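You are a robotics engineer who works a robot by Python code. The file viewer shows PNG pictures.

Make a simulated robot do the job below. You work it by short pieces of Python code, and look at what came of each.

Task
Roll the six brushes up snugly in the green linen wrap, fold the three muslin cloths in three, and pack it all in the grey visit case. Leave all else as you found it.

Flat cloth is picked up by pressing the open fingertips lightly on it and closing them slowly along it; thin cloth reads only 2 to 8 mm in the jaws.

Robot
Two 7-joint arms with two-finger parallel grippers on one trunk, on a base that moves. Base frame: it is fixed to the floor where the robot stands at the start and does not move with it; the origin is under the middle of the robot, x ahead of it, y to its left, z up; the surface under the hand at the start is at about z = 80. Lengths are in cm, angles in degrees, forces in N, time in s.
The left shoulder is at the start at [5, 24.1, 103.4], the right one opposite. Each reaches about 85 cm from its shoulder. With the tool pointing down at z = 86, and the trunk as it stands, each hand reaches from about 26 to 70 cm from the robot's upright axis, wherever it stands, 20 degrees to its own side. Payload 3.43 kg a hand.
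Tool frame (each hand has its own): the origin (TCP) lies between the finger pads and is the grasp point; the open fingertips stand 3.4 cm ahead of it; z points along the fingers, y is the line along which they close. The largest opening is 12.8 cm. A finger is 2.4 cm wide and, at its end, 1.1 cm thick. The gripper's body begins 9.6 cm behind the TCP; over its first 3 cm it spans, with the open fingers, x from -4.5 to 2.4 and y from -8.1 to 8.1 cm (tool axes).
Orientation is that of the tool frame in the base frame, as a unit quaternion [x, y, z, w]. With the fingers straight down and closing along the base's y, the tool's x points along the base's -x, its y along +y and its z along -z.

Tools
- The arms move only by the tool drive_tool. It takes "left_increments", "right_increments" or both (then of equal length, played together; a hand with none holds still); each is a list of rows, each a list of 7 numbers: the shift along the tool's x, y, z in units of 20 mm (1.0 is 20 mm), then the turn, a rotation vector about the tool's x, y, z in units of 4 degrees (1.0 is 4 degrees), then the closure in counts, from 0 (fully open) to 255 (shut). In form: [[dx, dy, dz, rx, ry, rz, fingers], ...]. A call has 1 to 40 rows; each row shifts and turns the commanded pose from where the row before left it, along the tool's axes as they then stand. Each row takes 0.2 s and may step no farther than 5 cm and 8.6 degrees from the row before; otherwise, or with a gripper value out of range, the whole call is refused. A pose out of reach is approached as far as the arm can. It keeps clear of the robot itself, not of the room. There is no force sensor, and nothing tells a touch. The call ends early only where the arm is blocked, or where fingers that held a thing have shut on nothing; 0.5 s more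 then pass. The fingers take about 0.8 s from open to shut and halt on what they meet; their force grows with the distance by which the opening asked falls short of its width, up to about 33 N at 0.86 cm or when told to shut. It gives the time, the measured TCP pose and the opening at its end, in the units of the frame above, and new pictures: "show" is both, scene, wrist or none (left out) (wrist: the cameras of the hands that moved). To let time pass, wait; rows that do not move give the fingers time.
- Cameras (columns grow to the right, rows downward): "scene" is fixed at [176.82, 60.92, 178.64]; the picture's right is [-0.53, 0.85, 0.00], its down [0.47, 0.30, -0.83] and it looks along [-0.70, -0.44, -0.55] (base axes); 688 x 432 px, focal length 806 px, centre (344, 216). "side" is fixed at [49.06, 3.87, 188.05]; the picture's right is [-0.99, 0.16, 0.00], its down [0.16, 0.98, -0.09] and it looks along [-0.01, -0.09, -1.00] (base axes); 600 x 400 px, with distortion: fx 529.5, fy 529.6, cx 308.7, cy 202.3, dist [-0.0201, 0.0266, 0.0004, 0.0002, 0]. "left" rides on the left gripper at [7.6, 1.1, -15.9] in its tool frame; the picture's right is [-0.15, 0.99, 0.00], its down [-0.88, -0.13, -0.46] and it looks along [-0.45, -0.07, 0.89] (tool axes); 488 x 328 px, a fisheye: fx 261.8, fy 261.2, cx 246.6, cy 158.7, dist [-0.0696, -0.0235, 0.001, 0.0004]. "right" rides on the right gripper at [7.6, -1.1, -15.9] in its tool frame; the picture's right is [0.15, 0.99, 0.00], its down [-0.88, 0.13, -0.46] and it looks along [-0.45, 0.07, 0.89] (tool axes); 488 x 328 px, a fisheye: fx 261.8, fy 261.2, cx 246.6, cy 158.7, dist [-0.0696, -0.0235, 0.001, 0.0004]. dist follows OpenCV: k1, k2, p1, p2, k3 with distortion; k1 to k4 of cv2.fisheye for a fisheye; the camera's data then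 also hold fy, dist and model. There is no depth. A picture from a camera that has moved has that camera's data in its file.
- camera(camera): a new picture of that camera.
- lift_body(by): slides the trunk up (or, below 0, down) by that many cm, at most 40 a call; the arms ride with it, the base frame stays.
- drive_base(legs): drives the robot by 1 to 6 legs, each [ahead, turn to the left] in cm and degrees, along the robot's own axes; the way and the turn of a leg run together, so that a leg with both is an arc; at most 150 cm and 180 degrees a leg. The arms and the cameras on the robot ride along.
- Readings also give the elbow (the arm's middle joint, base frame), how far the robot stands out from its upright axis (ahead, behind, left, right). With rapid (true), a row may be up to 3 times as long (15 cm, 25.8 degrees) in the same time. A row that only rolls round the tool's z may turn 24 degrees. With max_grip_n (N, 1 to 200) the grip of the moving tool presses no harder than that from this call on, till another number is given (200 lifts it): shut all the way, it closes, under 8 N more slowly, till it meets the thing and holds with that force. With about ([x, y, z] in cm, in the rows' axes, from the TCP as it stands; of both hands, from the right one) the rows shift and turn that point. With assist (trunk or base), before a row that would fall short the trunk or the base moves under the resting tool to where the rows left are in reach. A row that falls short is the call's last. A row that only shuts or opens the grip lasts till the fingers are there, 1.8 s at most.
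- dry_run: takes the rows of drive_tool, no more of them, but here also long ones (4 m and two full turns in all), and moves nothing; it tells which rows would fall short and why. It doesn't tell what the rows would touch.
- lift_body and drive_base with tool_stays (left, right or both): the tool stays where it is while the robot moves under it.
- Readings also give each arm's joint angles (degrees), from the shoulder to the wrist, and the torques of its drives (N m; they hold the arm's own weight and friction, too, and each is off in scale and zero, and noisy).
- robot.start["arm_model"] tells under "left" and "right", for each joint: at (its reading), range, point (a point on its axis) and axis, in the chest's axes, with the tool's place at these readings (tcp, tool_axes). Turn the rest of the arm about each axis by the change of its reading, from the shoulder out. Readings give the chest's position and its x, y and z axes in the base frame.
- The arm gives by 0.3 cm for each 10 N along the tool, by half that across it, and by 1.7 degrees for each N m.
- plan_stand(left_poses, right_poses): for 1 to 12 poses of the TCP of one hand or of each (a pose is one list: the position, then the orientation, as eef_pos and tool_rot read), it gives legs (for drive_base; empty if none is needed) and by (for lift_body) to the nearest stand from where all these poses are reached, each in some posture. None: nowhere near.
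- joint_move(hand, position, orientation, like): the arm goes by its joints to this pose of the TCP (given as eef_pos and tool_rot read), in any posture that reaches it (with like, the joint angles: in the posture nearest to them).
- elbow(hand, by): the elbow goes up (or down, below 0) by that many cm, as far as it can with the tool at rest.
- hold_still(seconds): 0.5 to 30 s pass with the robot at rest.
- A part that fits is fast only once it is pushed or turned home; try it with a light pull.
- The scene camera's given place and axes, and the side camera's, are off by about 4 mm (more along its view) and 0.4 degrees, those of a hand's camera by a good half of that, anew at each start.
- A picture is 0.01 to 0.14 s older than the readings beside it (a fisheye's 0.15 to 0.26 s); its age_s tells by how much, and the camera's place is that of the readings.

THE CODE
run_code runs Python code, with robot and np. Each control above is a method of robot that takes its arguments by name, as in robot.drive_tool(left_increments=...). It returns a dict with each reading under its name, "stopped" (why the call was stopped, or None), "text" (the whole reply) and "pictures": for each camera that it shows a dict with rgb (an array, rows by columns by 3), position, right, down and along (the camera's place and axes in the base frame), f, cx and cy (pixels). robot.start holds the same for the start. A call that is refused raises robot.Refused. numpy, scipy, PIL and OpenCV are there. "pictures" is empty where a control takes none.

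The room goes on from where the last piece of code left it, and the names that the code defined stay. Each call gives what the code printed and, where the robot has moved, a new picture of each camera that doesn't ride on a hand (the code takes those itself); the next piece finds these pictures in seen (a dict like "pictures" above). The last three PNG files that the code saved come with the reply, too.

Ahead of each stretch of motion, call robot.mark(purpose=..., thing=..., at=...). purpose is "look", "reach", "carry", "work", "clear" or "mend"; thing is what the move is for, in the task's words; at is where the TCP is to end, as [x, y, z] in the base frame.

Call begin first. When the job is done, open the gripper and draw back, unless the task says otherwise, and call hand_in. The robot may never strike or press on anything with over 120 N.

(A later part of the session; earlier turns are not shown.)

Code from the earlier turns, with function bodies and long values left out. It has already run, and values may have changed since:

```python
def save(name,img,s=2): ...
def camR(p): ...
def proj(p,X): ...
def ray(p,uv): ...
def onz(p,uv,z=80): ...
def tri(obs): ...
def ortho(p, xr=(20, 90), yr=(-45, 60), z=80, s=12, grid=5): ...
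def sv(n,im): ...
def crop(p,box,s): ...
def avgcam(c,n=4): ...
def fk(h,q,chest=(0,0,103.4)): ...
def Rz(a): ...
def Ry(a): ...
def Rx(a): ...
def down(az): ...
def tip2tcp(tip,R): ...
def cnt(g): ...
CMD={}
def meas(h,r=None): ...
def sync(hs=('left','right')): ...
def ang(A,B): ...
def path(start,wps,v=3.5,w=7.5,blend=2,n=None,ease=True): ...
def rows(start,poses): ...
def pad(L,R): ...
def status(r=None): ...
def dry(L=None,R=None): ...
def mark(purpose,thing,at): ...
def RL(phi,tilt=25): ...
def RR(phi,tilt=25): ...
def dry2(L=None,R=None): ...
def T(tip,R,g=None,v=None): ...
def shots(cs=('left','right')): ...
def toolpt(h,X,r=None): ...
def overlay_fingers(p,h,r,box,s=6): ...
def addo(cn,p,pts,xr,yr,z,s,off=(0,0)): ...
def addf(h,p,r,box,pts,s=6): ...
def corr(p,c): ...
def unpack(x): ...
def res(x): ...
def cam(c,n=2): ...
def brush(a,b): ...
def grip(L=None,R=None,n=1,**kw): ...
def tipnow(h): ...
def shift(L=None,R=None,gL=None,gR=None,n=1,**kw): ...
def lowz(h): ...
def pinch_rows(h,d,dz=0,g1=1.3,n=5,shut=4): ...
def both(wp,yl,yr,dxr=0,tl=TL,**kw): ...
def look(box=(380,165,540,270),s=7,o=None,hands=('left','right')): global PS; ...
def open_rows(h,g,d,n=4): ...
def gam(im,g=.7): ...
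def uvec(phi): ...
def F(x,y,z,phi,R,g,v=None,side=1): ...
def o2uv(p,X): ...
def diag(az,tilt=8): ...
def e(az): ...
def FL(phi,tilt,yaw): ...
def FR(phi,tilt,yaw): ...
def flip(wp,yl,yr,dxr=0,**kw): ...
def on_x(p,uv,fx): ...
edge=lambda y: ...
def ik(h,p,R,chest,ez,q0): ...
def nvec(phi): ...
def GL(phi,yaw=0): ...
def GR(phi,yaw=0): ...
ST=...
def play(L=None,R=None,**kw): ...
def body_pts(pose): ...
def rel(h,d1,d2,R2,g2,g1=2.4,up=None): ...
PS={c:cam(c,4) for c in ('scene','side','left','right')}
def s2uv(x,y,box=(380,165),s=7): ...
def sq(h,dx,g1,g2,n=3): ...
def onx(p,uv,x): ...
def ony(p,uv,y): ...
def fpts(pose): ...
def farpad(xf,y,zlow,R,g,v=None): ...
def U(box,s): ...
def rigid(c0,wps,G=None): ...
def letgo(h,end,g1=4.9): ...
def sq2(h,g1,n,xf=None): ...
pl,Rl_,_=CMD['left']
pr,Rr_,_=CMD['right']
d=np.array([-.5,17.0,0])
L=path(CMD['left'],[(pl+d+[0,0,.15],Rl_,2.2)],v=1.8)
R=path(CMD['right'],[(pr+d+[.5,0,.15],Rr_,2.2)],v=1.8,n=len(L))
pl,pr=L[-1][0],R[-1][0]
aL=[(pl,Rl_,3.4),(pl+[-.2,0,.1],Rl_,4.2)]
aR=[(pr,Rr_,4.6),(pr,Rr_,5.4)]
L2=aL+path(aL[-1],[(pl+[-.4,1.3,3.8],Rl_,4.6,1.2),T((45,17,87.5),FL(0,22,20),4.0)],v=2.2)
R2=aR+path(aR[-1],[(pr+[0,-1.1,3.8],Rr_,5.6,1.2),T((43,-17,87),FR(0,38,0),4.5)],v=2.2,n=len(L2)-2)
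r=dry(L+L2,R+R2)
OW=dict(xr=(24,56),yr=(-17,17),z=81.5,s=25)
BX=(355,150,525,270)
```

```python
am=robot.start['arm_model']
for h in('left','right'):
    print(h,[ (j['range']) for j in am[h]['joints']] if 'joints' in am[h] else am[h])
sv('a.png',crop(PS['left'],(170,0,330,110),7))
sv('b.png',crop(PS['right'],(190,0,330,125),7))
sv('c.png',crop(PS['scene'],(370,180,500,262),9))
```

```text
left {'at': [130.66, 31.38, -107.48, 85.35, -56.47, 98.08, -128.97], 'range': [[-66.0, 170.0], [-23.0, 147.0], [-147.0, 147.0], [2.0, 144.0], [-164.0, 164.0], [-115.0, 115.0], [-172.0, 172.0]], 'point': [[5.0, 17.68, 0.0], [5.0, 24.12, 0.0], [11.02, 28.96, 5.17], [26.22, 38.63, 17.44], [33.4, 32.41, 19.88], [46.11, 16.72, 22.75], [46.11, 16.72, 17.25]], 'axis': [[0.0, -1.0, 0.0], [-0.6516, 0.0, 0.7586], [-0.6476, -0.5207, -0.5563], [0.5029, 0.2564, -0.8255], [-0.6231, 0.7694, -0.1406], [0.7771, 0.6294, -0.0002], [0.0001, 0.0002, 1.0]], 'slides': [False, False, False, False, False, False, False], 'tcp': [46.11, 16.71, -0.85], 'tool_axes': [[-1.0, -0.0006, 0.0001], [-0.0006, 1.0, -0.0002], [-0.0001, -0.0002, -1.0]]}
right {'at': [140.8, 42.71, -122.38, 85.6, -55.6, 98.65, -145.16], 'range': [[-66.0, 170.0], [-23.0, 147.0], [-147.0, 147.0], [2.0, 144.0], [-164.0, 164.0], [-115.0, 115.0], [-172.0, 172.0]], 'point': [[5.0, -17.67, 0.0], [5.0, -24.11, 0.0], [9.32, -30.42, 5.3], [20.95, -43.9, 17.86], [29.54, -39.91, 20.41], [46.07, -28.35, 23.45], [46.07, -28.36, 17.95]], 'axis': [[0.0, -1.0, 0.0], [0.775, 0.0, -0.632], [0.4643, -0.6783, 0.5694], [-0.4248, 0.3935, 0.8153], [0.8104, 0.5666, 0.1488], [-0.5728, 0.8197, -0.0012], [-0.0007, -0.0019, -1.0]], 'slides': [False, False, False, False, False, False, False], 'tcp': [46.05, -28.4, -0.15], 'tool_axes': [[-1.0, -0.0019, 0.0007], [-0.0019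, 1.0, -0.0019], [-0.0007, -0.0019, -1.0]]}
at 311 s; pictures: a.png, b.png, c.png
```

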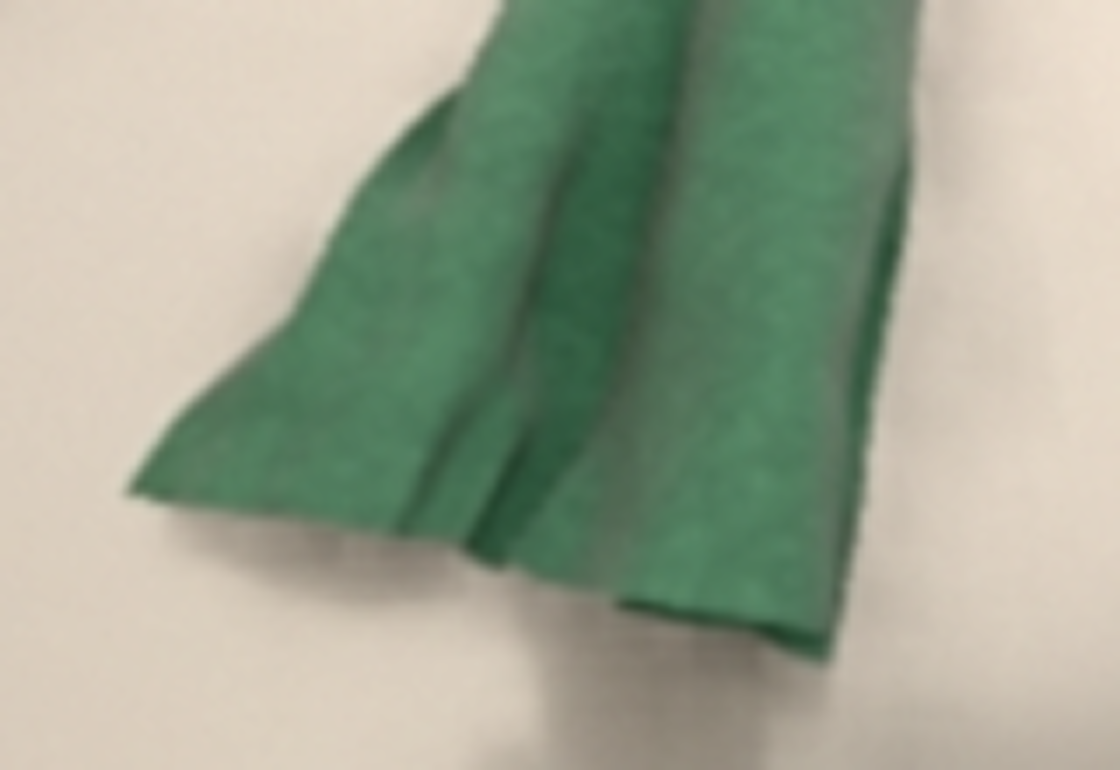

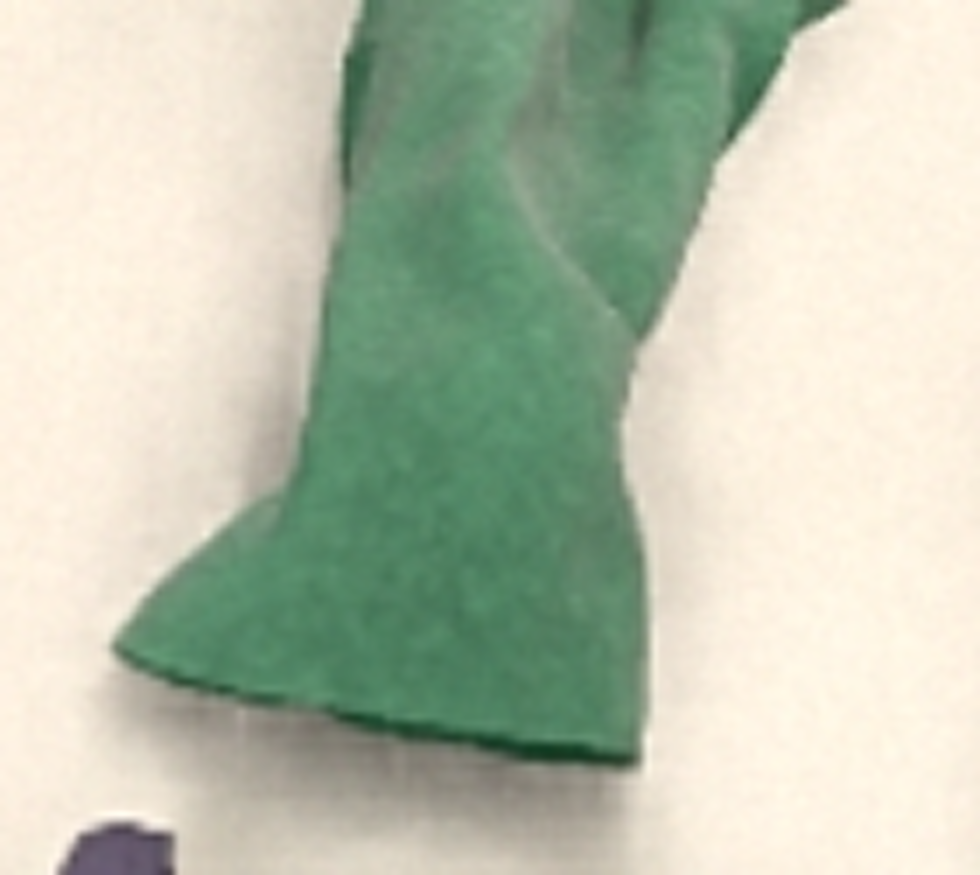

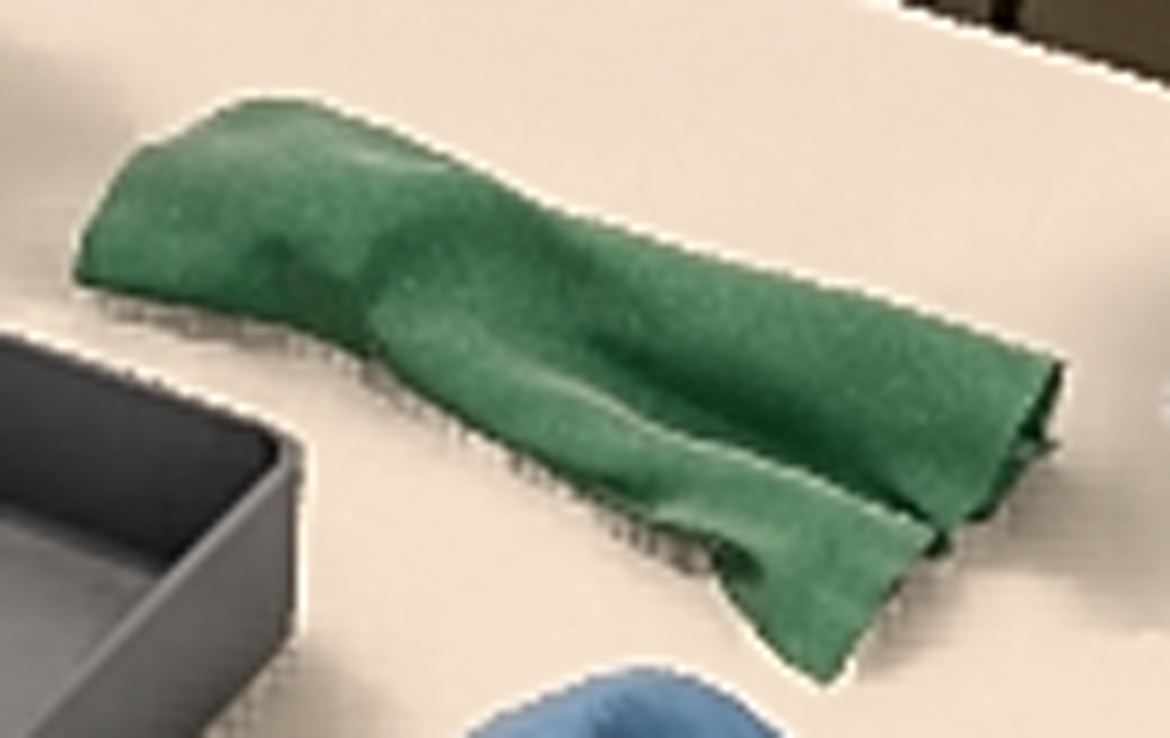

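```python
us=U((370,180,500,262),9); ul=U((170,0,330,110),7)
for n,a,b in(('corner',(828,685),(127,492)),('ridge',(937,530),(405,533)),('valley',(940,556),(490,565)),('top',(1062,360),(828,640))):
    print(n,tri([(PS['scene'],us(*a)),(PS['left'],ul(*b))]))
def WL(rho,e=35): return FL(0,90-e,0)@Rz(rho)
def WR(rho,e=35): return FR(0,90-e,0)@Rz(-rho)
ch=np.array(ST['chest_pos']) if 'chest_pos' in ST else None
print([k for k in ST.keys()])
ch=np.array([0,0,108.28])
for h,W,y in(('left',WL,11.5),('right',WR,-11.5)):
    q=np.array(ST[h+'_joint_angles']) if h+'_joint_angles' in ST else np.array({'left':[119.7,51.6,-120.7,104.8,-57.5,64.0,-28.6],'right':[99.5,66.2,-101.8,107.3,-55.2,63.1,-58.3]}[h])
    for rho in(0,-90,0,90,180):
        R=W(rho); p=tip2tcp((40,y,82),R)
        q,e,el=ik(h,p,R,ch,110,q); print(h,rho,q.round(0),round(e,2),el.round(0),'camdir',R[:,0].round(2),'body z',body_pts((p,R))[:,2].min().round(1))
```

```text
corner (array([52.02874844, 11.12033615, 80.23712267]), [0.05, 0.05])
ridge (array([47.49612432, 11.55304403, 82.02153131]), [0.09, 0.09])
valley (array([46.20946414, 11.33633866, 80.36974975]), [0.04, 0.04])
top (array([41.44744112, 12.04023397, 83.40638584]), [0.08, 0.08])
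['stopped', 'text', 'time_s', 'left_eef_pos', 'left_tool_rot', 'left_finger_gap', 'left_joint angles', 'left_joint torques', 'left_elbow', 'right_eef_pos', 'right_tool_rot', 'right_finger_gap', 'right_joint angles', 'right_joint torques', 'right_elbow', "left joints allow a turn about the tool's z of", "right joints allow a turn about the tool's z of", 'trunk travel left (down, up)', 'robot x, y, heading', 'stands out', 'chest position', 'chest axes', 'pictures']
left 0 [ 101.   65. -125.  111.  -31.   40.  -87.] 0.0 [ 19.  52. 110.] camdir [-0.   -0.57  0.82] body z 85.8
left -90 [ 101.   65. -125.  111.  -31.   40.    3.] 0.0 [ 19.  52. 110.] camdir [ 1. -0.  0.] body z 82.8
left 0 [ 101.   65. -125.  111.  -31.   40.  -87.] 0.0 [ 19.  52. 110.] camdir [-0.   -0.57  0.82] body z 85.8
left 90 [  93.   67. -114.  111.  -37.   42. -172.] 0.0 [ 19.  52. 108.] camdir [-1.  0.  0.] body z 82.8
left 180 [ 109.   51. -147.  107. -164.  -33. -129.] 5.65 [ 25.  47. 113.] camdir [ 0.    0.57 -0.82] body z 87.5
right 0 [ 101.   65. -125.  111.  -31.   40.  -87.] 0.0 [ 19. -52. 110.] camdir [0.   0.57 0.82] body z 85.8
right -90 [ 101.   65. -125.  111.  -31.   40.    3.] 0.0 [ 19. -52. 110.] camdir [1. 0. 0.] body z 82.8
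right 0 [ 101.   65. -125.  111.  -31.   40.  -87.] 0.0 [ 19. -52. 110.] camdir [0.   0.57 0.82] body z 85.8
right 90 [  93.   67. -114.  111.  -37.   42. -172.] 0.0 [ 19. -52. 108.] camdir [-1.  0.  0.] body z 82.8
right 180 [ 109.   51. -147.  107. -164.  -33. -129.] 5.65 [ 25. -47. 113.] camdir [-0.   -0.57 -0.82] body z 87.5
at 311 s; pictures: none, as the robot has not moved
```

```python
Rg=FL(0,20,0)
pg=farpad(50.5,10.7,80.2,Rg,4.1)
mark('mend','green linen wrap',pg[0])
L=path(CMD['left'],[(pg[0]+[0,1.2,3.6],Rg,4.1),pg[:3]+(1.5,)],blend=1.5)
L+=[(pg[0],Rg,0)]*4
r=play(L); print(r['left_finger_gap'],r['stopped'],lowz('left'))
if 0.1<r['left_finger_gap']<0.75:
    t=tipnow('left')
    wp=[T((47.6,10.5,84.5),FL(-5,22,0),0,1.6),T((43.5,10.0,88.5),FL(-15,28,0),0,1.8)]
    mark('mend','green linen wrap',wp[-1][0])
    r=play(path(CMD['left'],wp,blend=1.5)); print(r['left_finger_gap'],r['stopped'])
look(BX,8,OW)
```

```text
STOPPED time_s: 314.4
left_eef_pos: [48.53, 11.8, 84.0]
left_tool_rot: [-0.695, 0.697, -0.126, -0.122]
left_finger_gap: 1.89
left_joint angles: [108.5, 37.3, -119.7, 96.4, -62.4, 55.0, -43.7]
left_joint torques: [12.34, -1.16, 6.36, -0.86, 0.29, -0.21, -0.13]
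left_elbow: [29.7, 41.5, 115.6]
right_eef_pos: [42.98, -19.08, 89.59]
right_tool_rot: [0.669, 0.668, 0.227, -0.234]
right_finger_gap: 4.6
right_joint angles: [99.9, 66.0, -102.6, 107.3, -55.1, 62.8, -58.3]
right_joint torques: [11.1, -0.41, 7.49, -0.88, 0.51, -0.27, 0.03]
right_elbow: [19.2, -51.6, 110.4]
left joints allow a turn about the tool's z of: [130.0, -230.0]
trunk travel left (down, up): [-25.5, 14.6]
robot x, y, heading: [-0.2, -0.03, 0.1]
stands out: [55.0, 28.0, 49.0, 58.0]
chest position: [-0.02, 0.0, 108.39]
chest axes: [[1.0, 0.0, 0.0003], [0.0, 1.0, 0.0], [-0.0003, 0.0, 1.0]]
stopped in row 8 (left hand): the arm was blocked; the commanded pose is now the measured one
L pos [48.53 11.8  84.  ] err [ 0.08 -0.06  0.19] rot err 0.4 gap 1.89 q [108.5, 37.3, -119.7, 96.4, -62.4, 55.0, -43.7] elb [29.7, 41.5, 115.6]
R pos [ 42.98 -19.08  89.59] err [-0.02  0.01 -0.09] rot err 0.6 gap 4.6 q [99.9, 66.0, -102.6, 107.3, -55.1, 62.8, -58.3] elb [19.2, -51.6, 110.4]
t 314.4 stopped stopped in row 8 (left hand): the arm was blocked; the commanded pose is now the measured one chest [-0.02, 0.0, 108.39]
wall 19 s, rows 11
1.89 stopped in row 8 (left hand): the arm was blocked; the commanded pose is now the measured one [np.float64(80.38), np.float64(80.4)]
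at 314 s; pictures: scene, side, a.png, b.png, c.png
```

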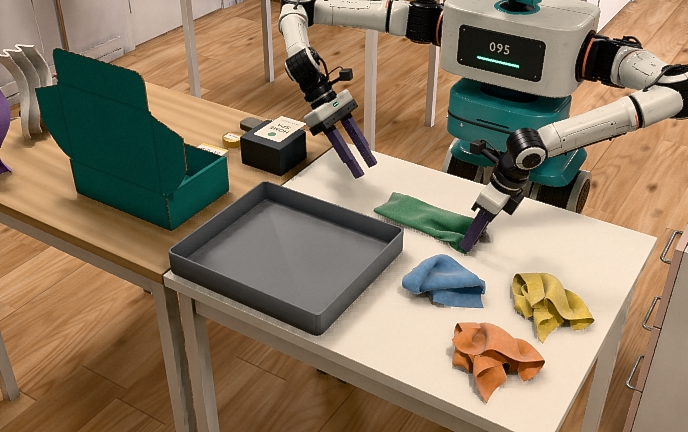

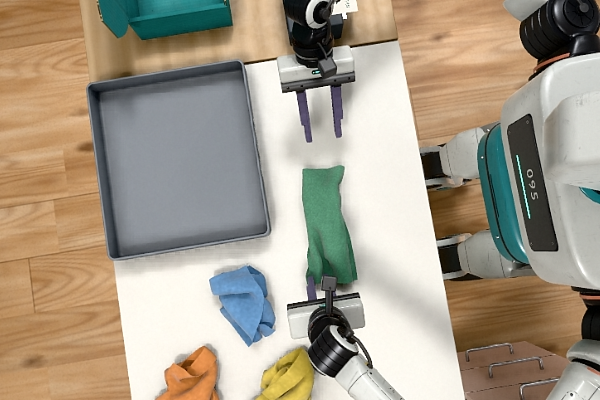

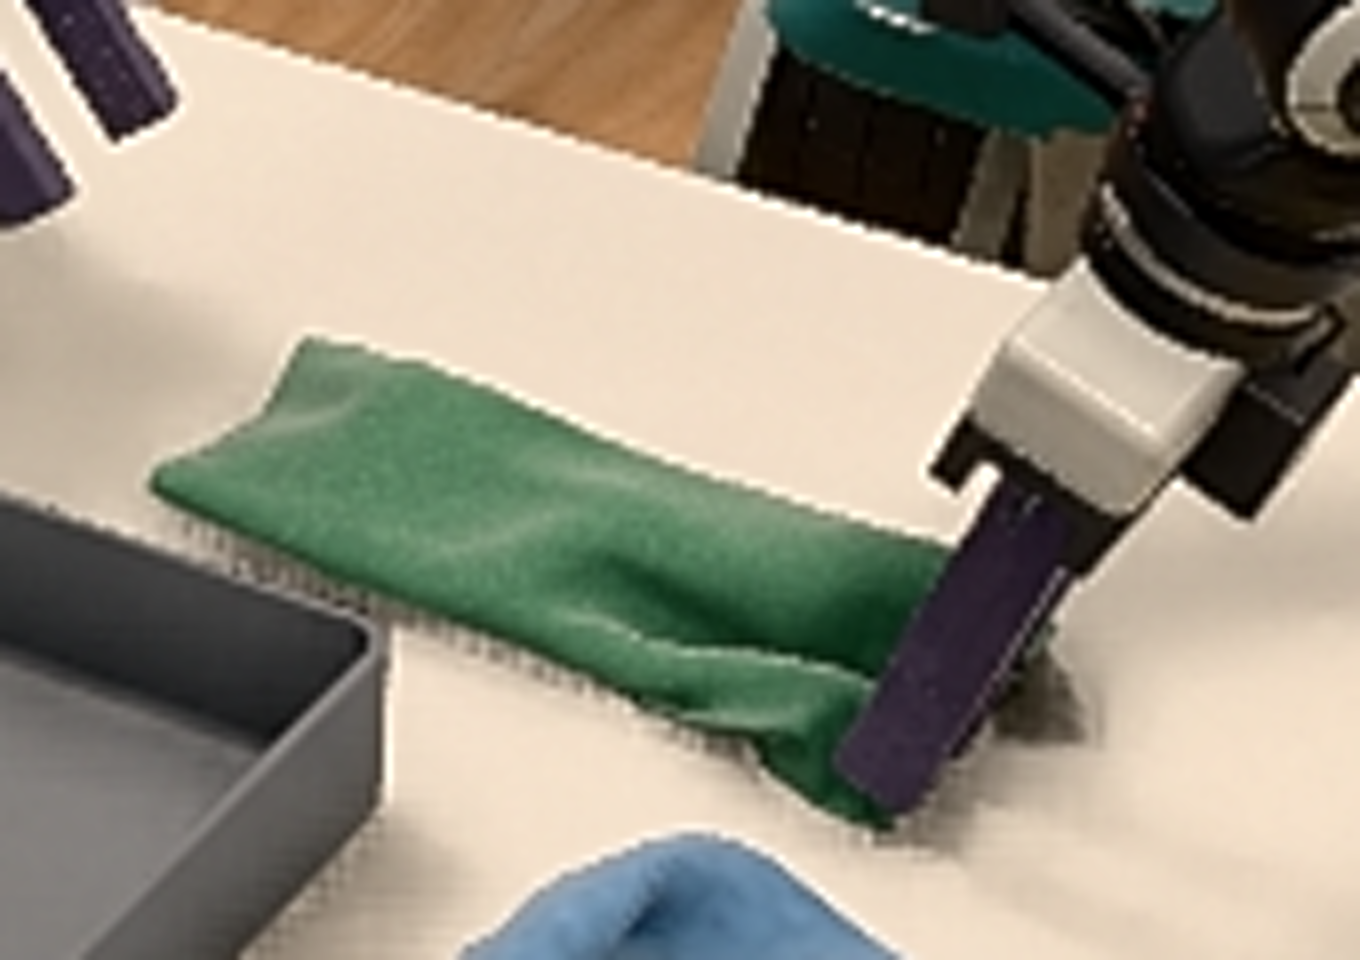

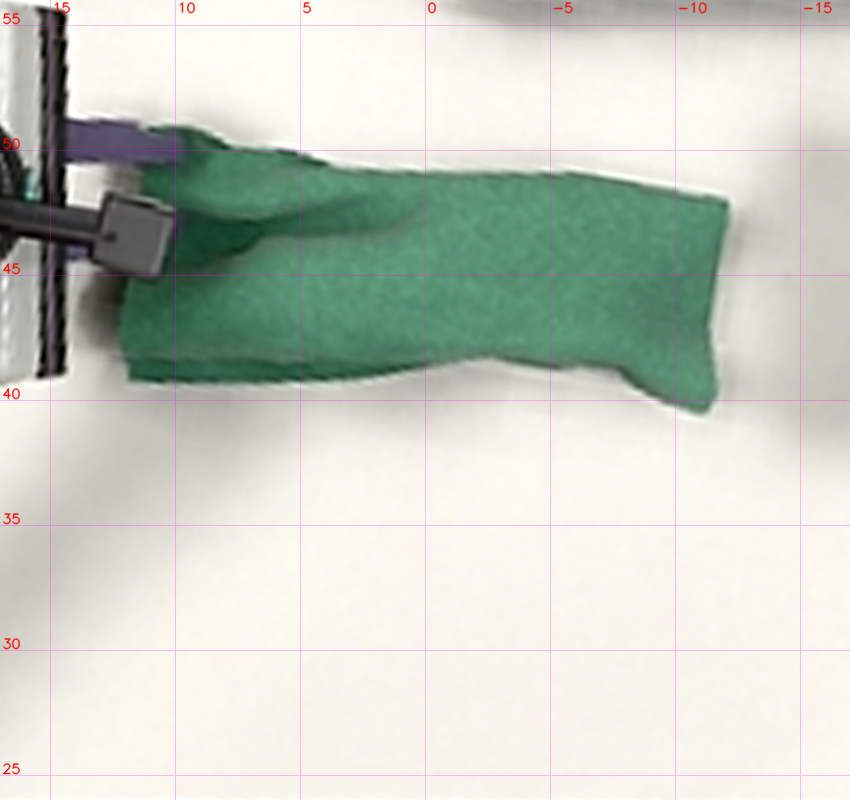

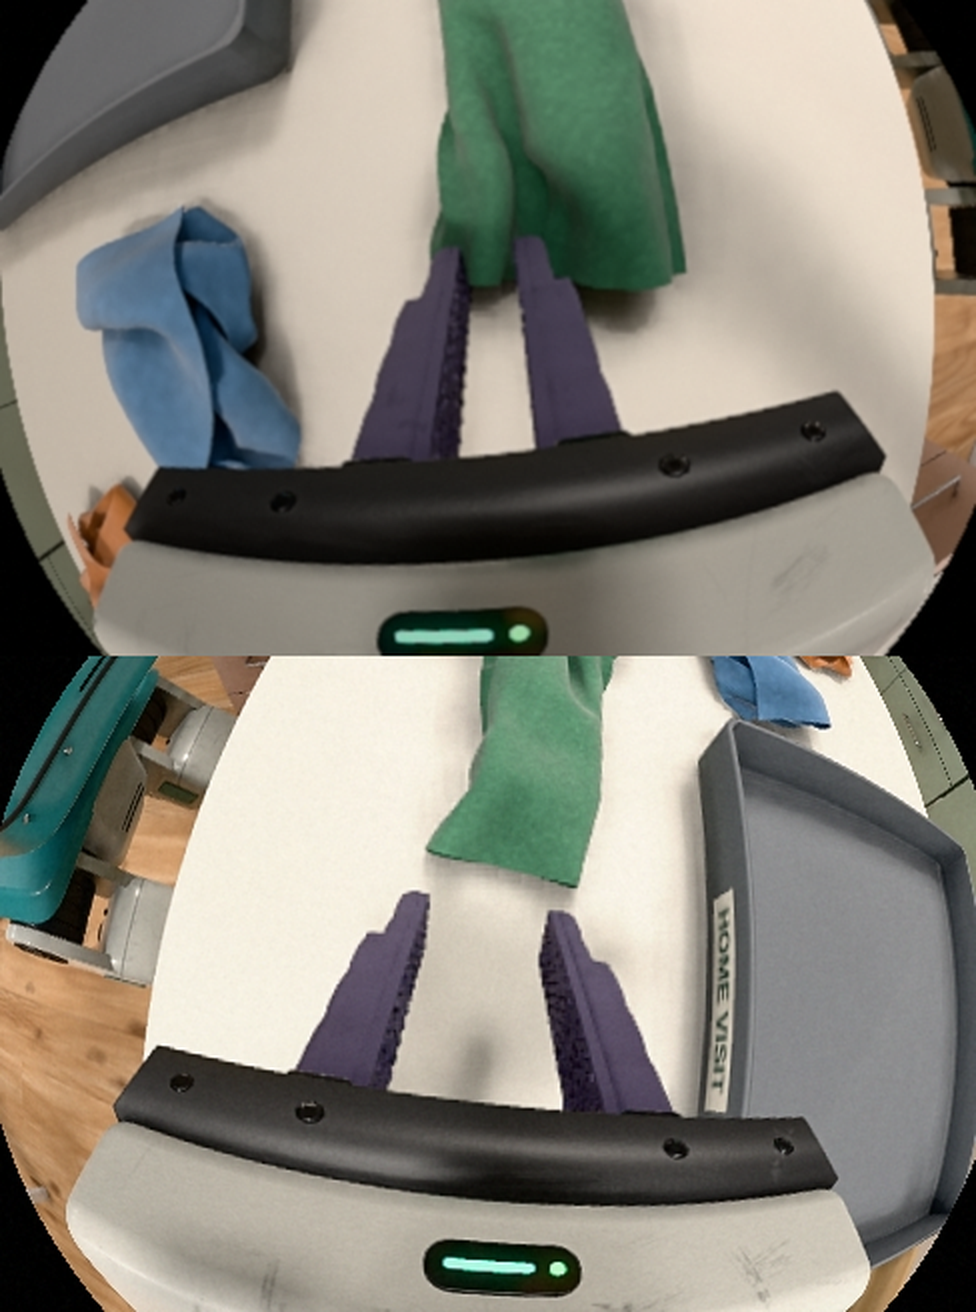

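```python
print(CMD['left'][0],CMD['left'][2])
p,Rm,g=CMD['left']
r=play([(p+[0,0.15,0.1],Rm,0)]*3); print(r['left_finger_gap'],r['stopped'],lowz('left'))
look(BX,8,OW,hands=('left',))
```

```text
[48.53 11.8  84.  ] 0
L pos [48.55 11.93 84.  ] err [ 0.02 -0.02 -0.1 ] rot err 0.2 gap 1.89 q [108.5, 37.5, -119.7, 96.5, -62.4, 55.1, -43.9] elb [29.6, 41.6, 115.6]
R pos [ 43.   -19.08  89.59] err [-0.    0.01 -0.09] rot err 0.6 gap 4.6 q [99.9, 66.0, -102.6, 107.3, -55.1, 62.8, -58.3] elb [19.2, -51.6, 110.4]
t 315.0 stopped None chest [0.0, 0.0, 108.39]
wall 9 s, rows 3
1.89 None [np.float64(80.38), np.float64(80.4)]
at 315 s; pictures: scene, side, a.png, b.png, c.png
```

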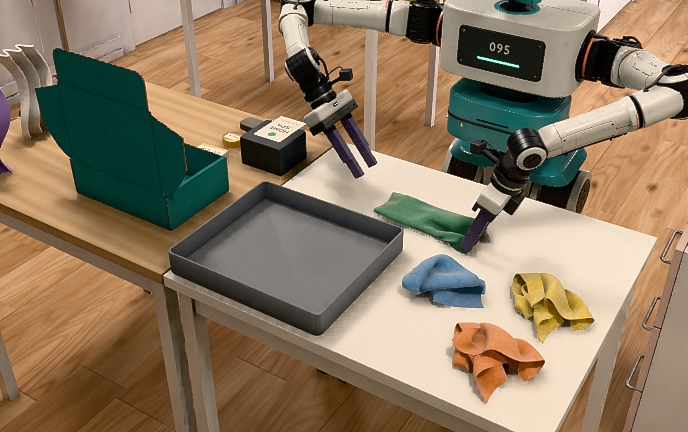

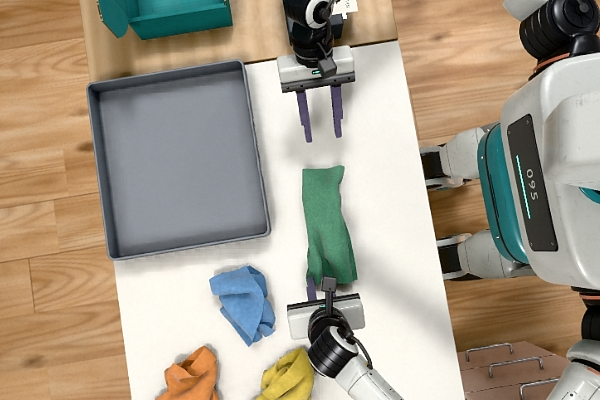

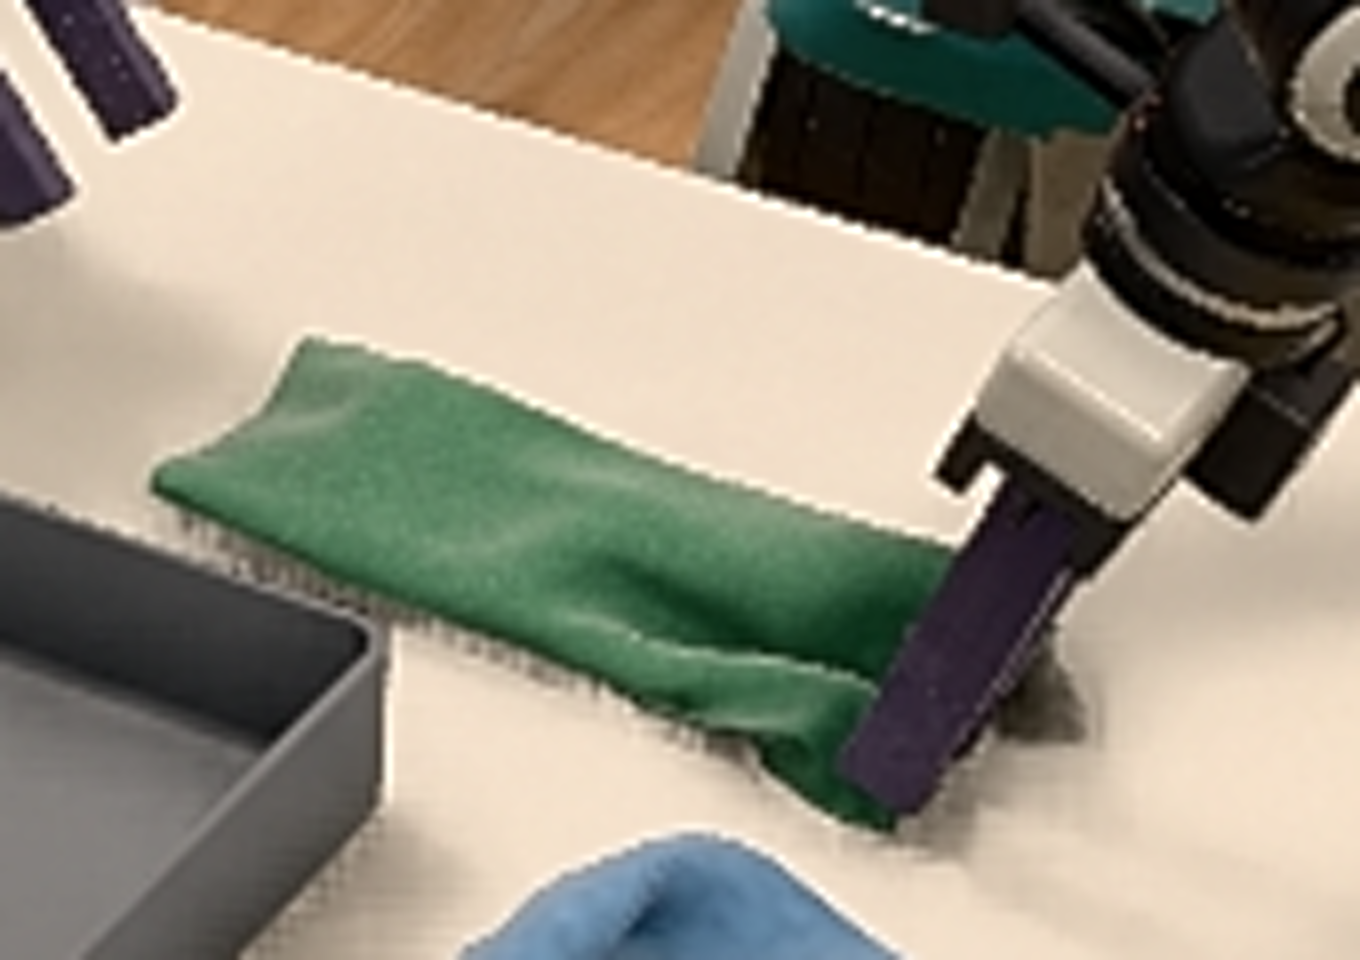

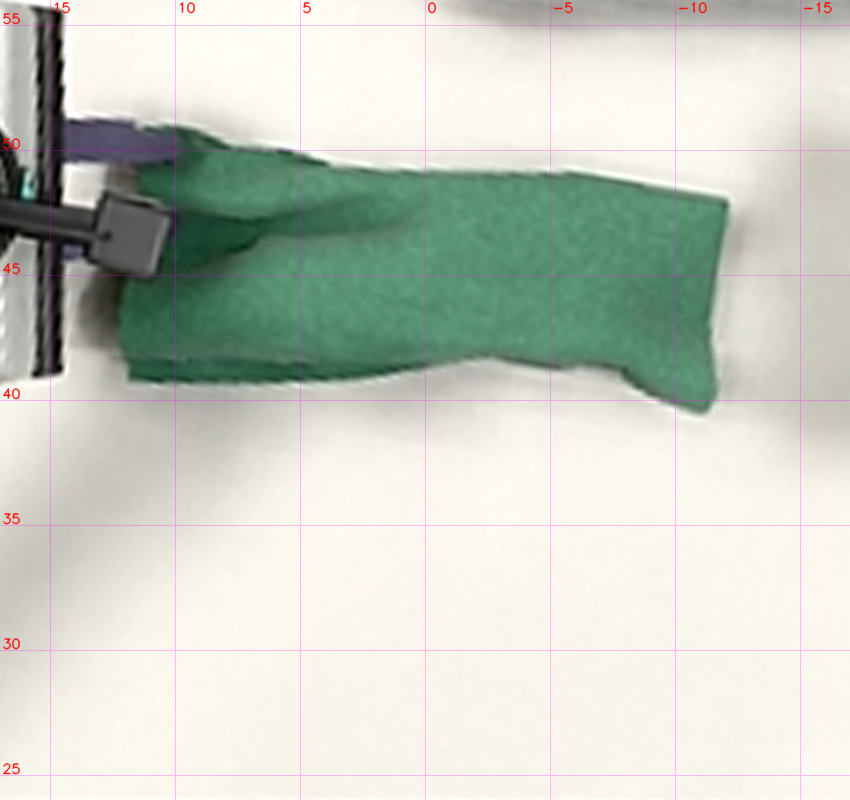

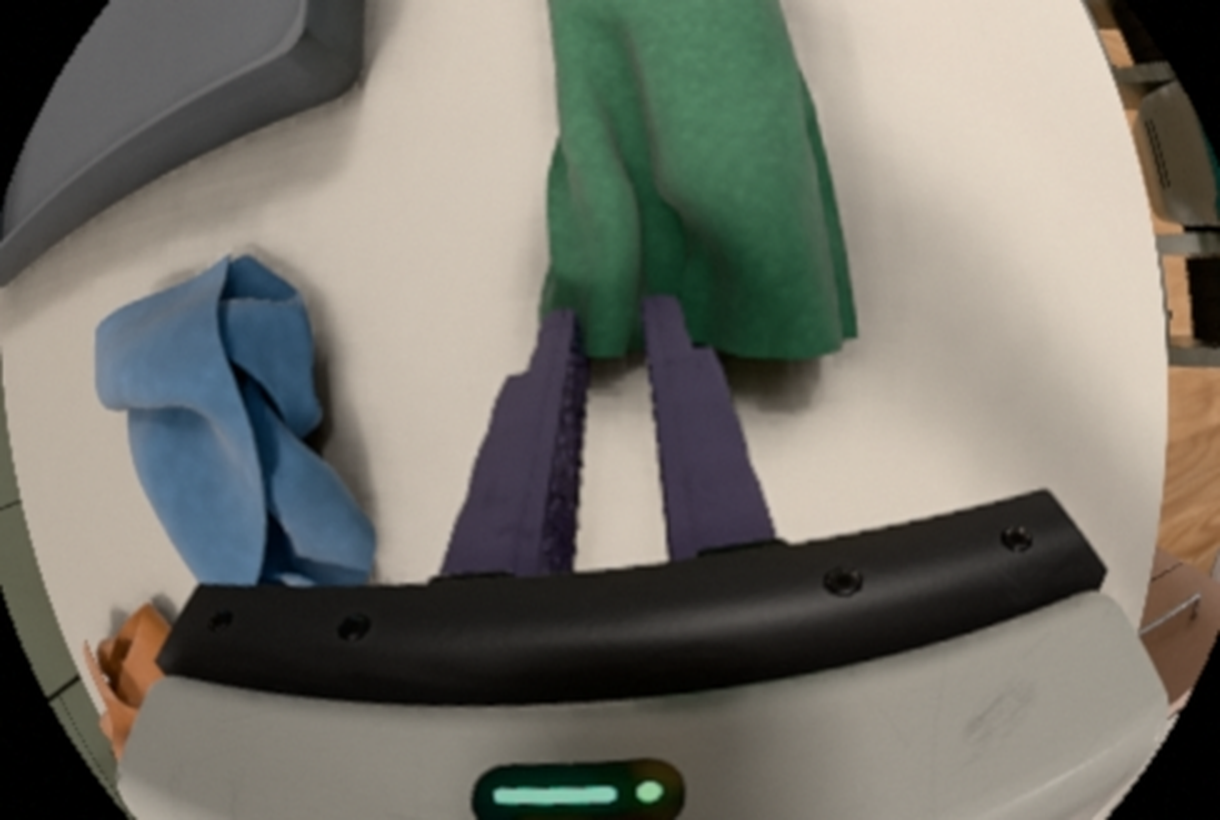

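```python
p,Rm,g=CMD['left']
wp=[(p+[-0.8,0,3.6],Ry(-6)@Rm,0,1.0)]
mark('mend','green linen wrap and stray brush',wp[-1][0])
r=play(path(CMD['left'],wp,blend=1.5)); print(r['left_finger_gap'],r['stopped'],lowz('left'))
look(BX,8,OW)
```

```text
L pos [47.73 11.88 87.67] err [-0.   -0.07 -0.03] rot err 0.3 gap 1.89 q [114.8, 40.7, -119.8, 104.5, -67.5, 53.5, -37.8] elb [27.8, 43.0, 117.8]
R pos [ 43.   -19.08  89.58] err [-0.    0.01 -0.1 ] rot err 0.6 gap 4.6 q [99.9, 66.0, -102.6, 107.3, -55.1, 62.8, -58.3] elb [19.2, -51.6, 110.4]
t 316.6 stopped None chest [0.0, 0.0, 108.39]
wall 14 s, rows 6
1.89 None [np.float64(83.86), np.float64(84.19)]
at 317 s; pictures: scene, side, a.png, b.png, c.png
```

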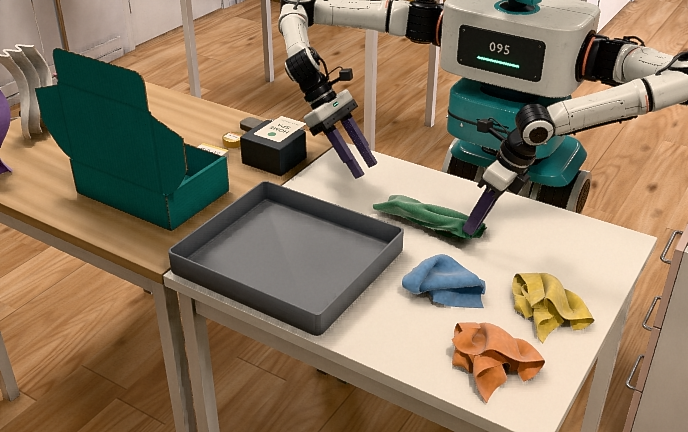

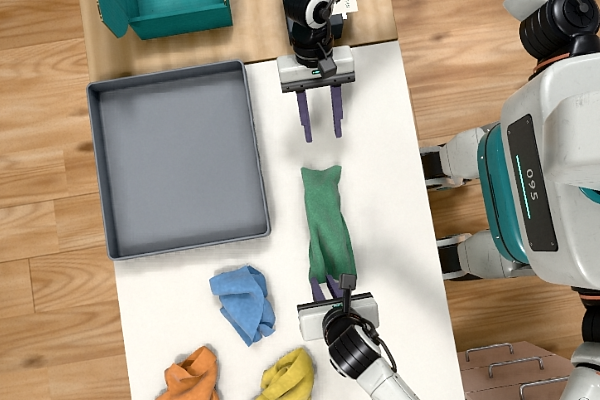

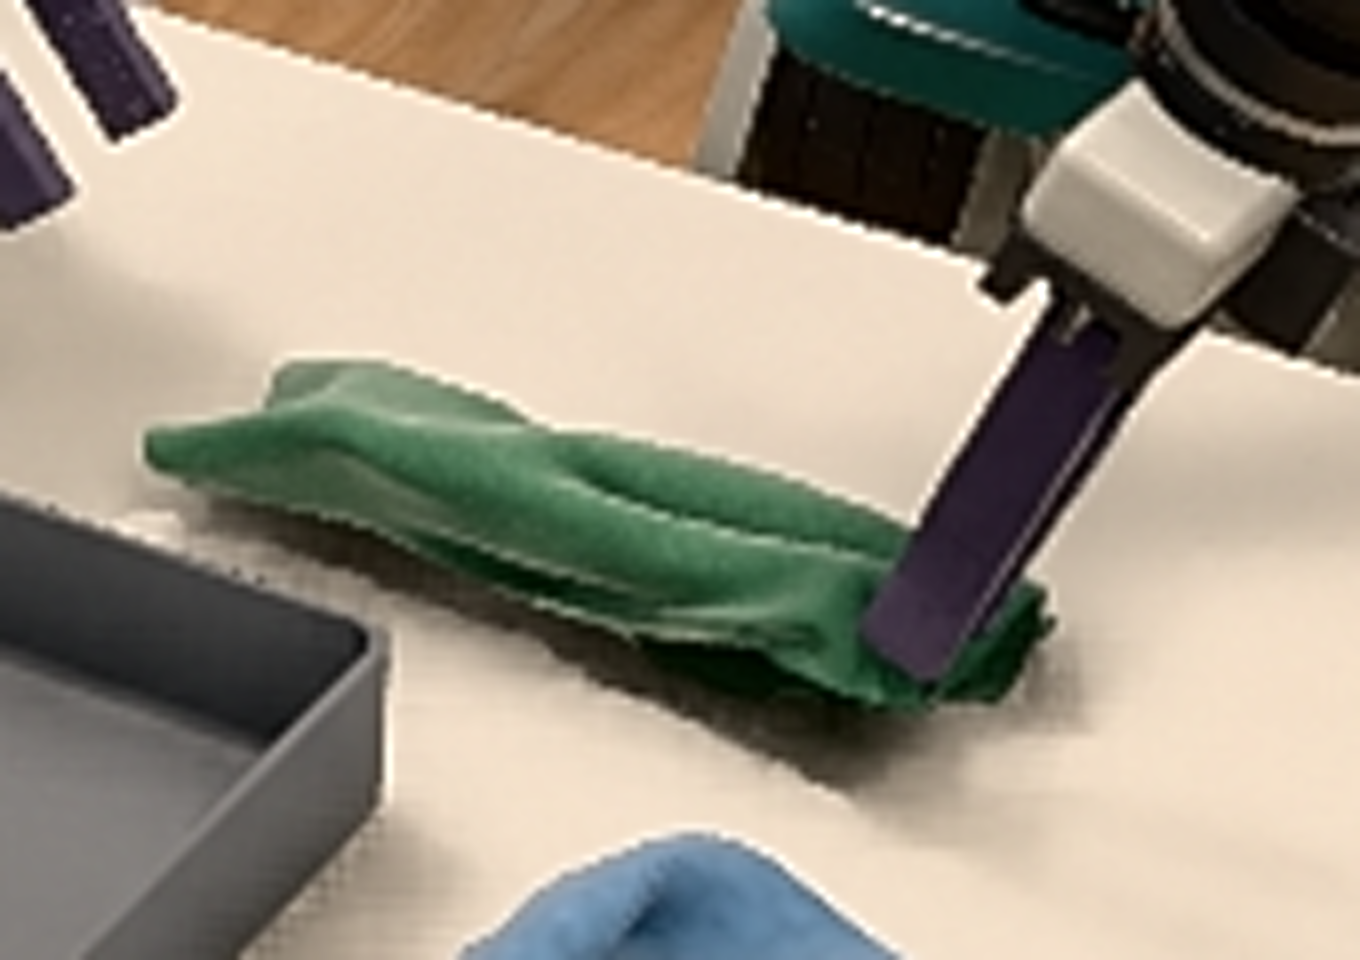

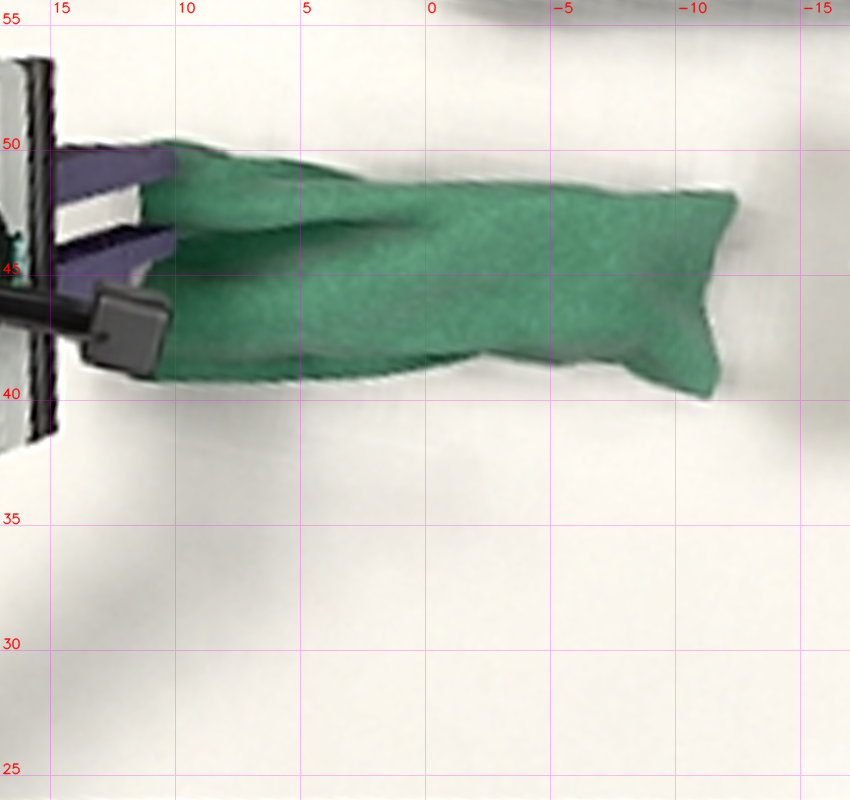

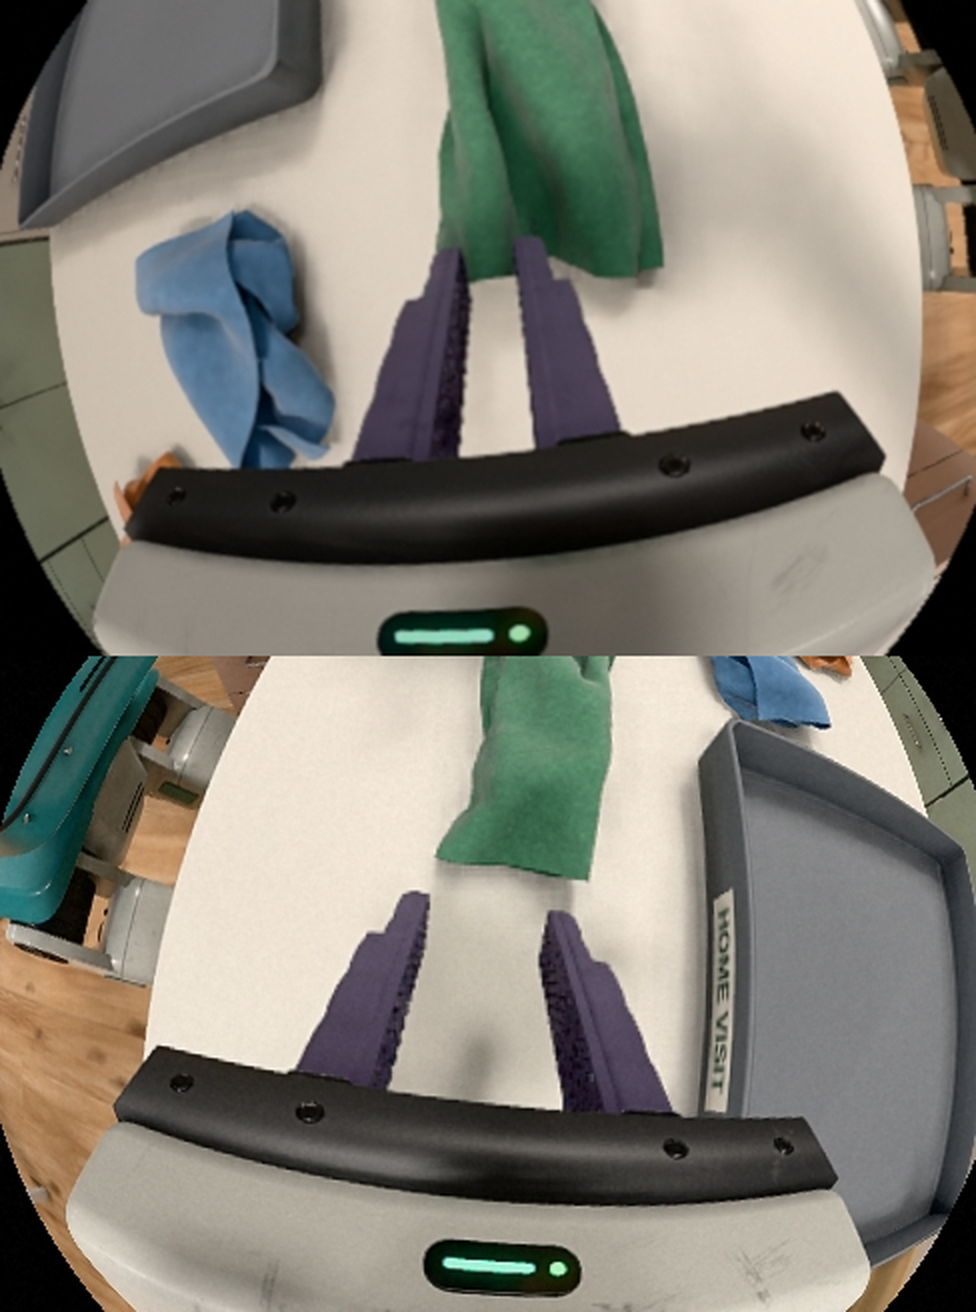

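```python
t=tipnow('left'); print(t)
wp=[T((44.5,t[1],87.2),FL(-4,20,0),0,1.6),T((40.5,t[1],87.6),FL(0,20,0),0,1.6),T((37.0,t[1],85.8),FL(0,20,0),0,1.6)]
mark('mend','green linen wrap and stray brush',wp[-1][0])
r=play(path(CMD['left'],wp,blend=2)); print(r['left_finger_gap'],r['stopped'],lowz('left'))
look(BX,8,OW)
```

```text
[48.08068118 10.77576166 84.52853551]
L pos [37.05 11.87 88.92] err [ 0.05 -0.07 -0.07] rot err 0.3 gap 1.89 q [121.1, 47.9, -120.6, 123.3, -67.0, 55.8, -25.7] elb [24.4, 46.0, 119.0]
R pos [ 43.   -19.08  89.58] err [-0.    0.01 -0.1 ] rot err 0.6 gap 4.6 q [99.8, 66.0, -102.6, 107.3, -55.1, 62.7, -58.4] elb [19.19, -51.6, 110.5]
t 319.4 stopped None chest [-0.0, -0.0, 108.48]
wall 58 s, rows 10
1.89 None [np.float64(85.32), np.float64(85.31)]
at 320 s; pictures: scene, side, a.png, b.png, c.png
```

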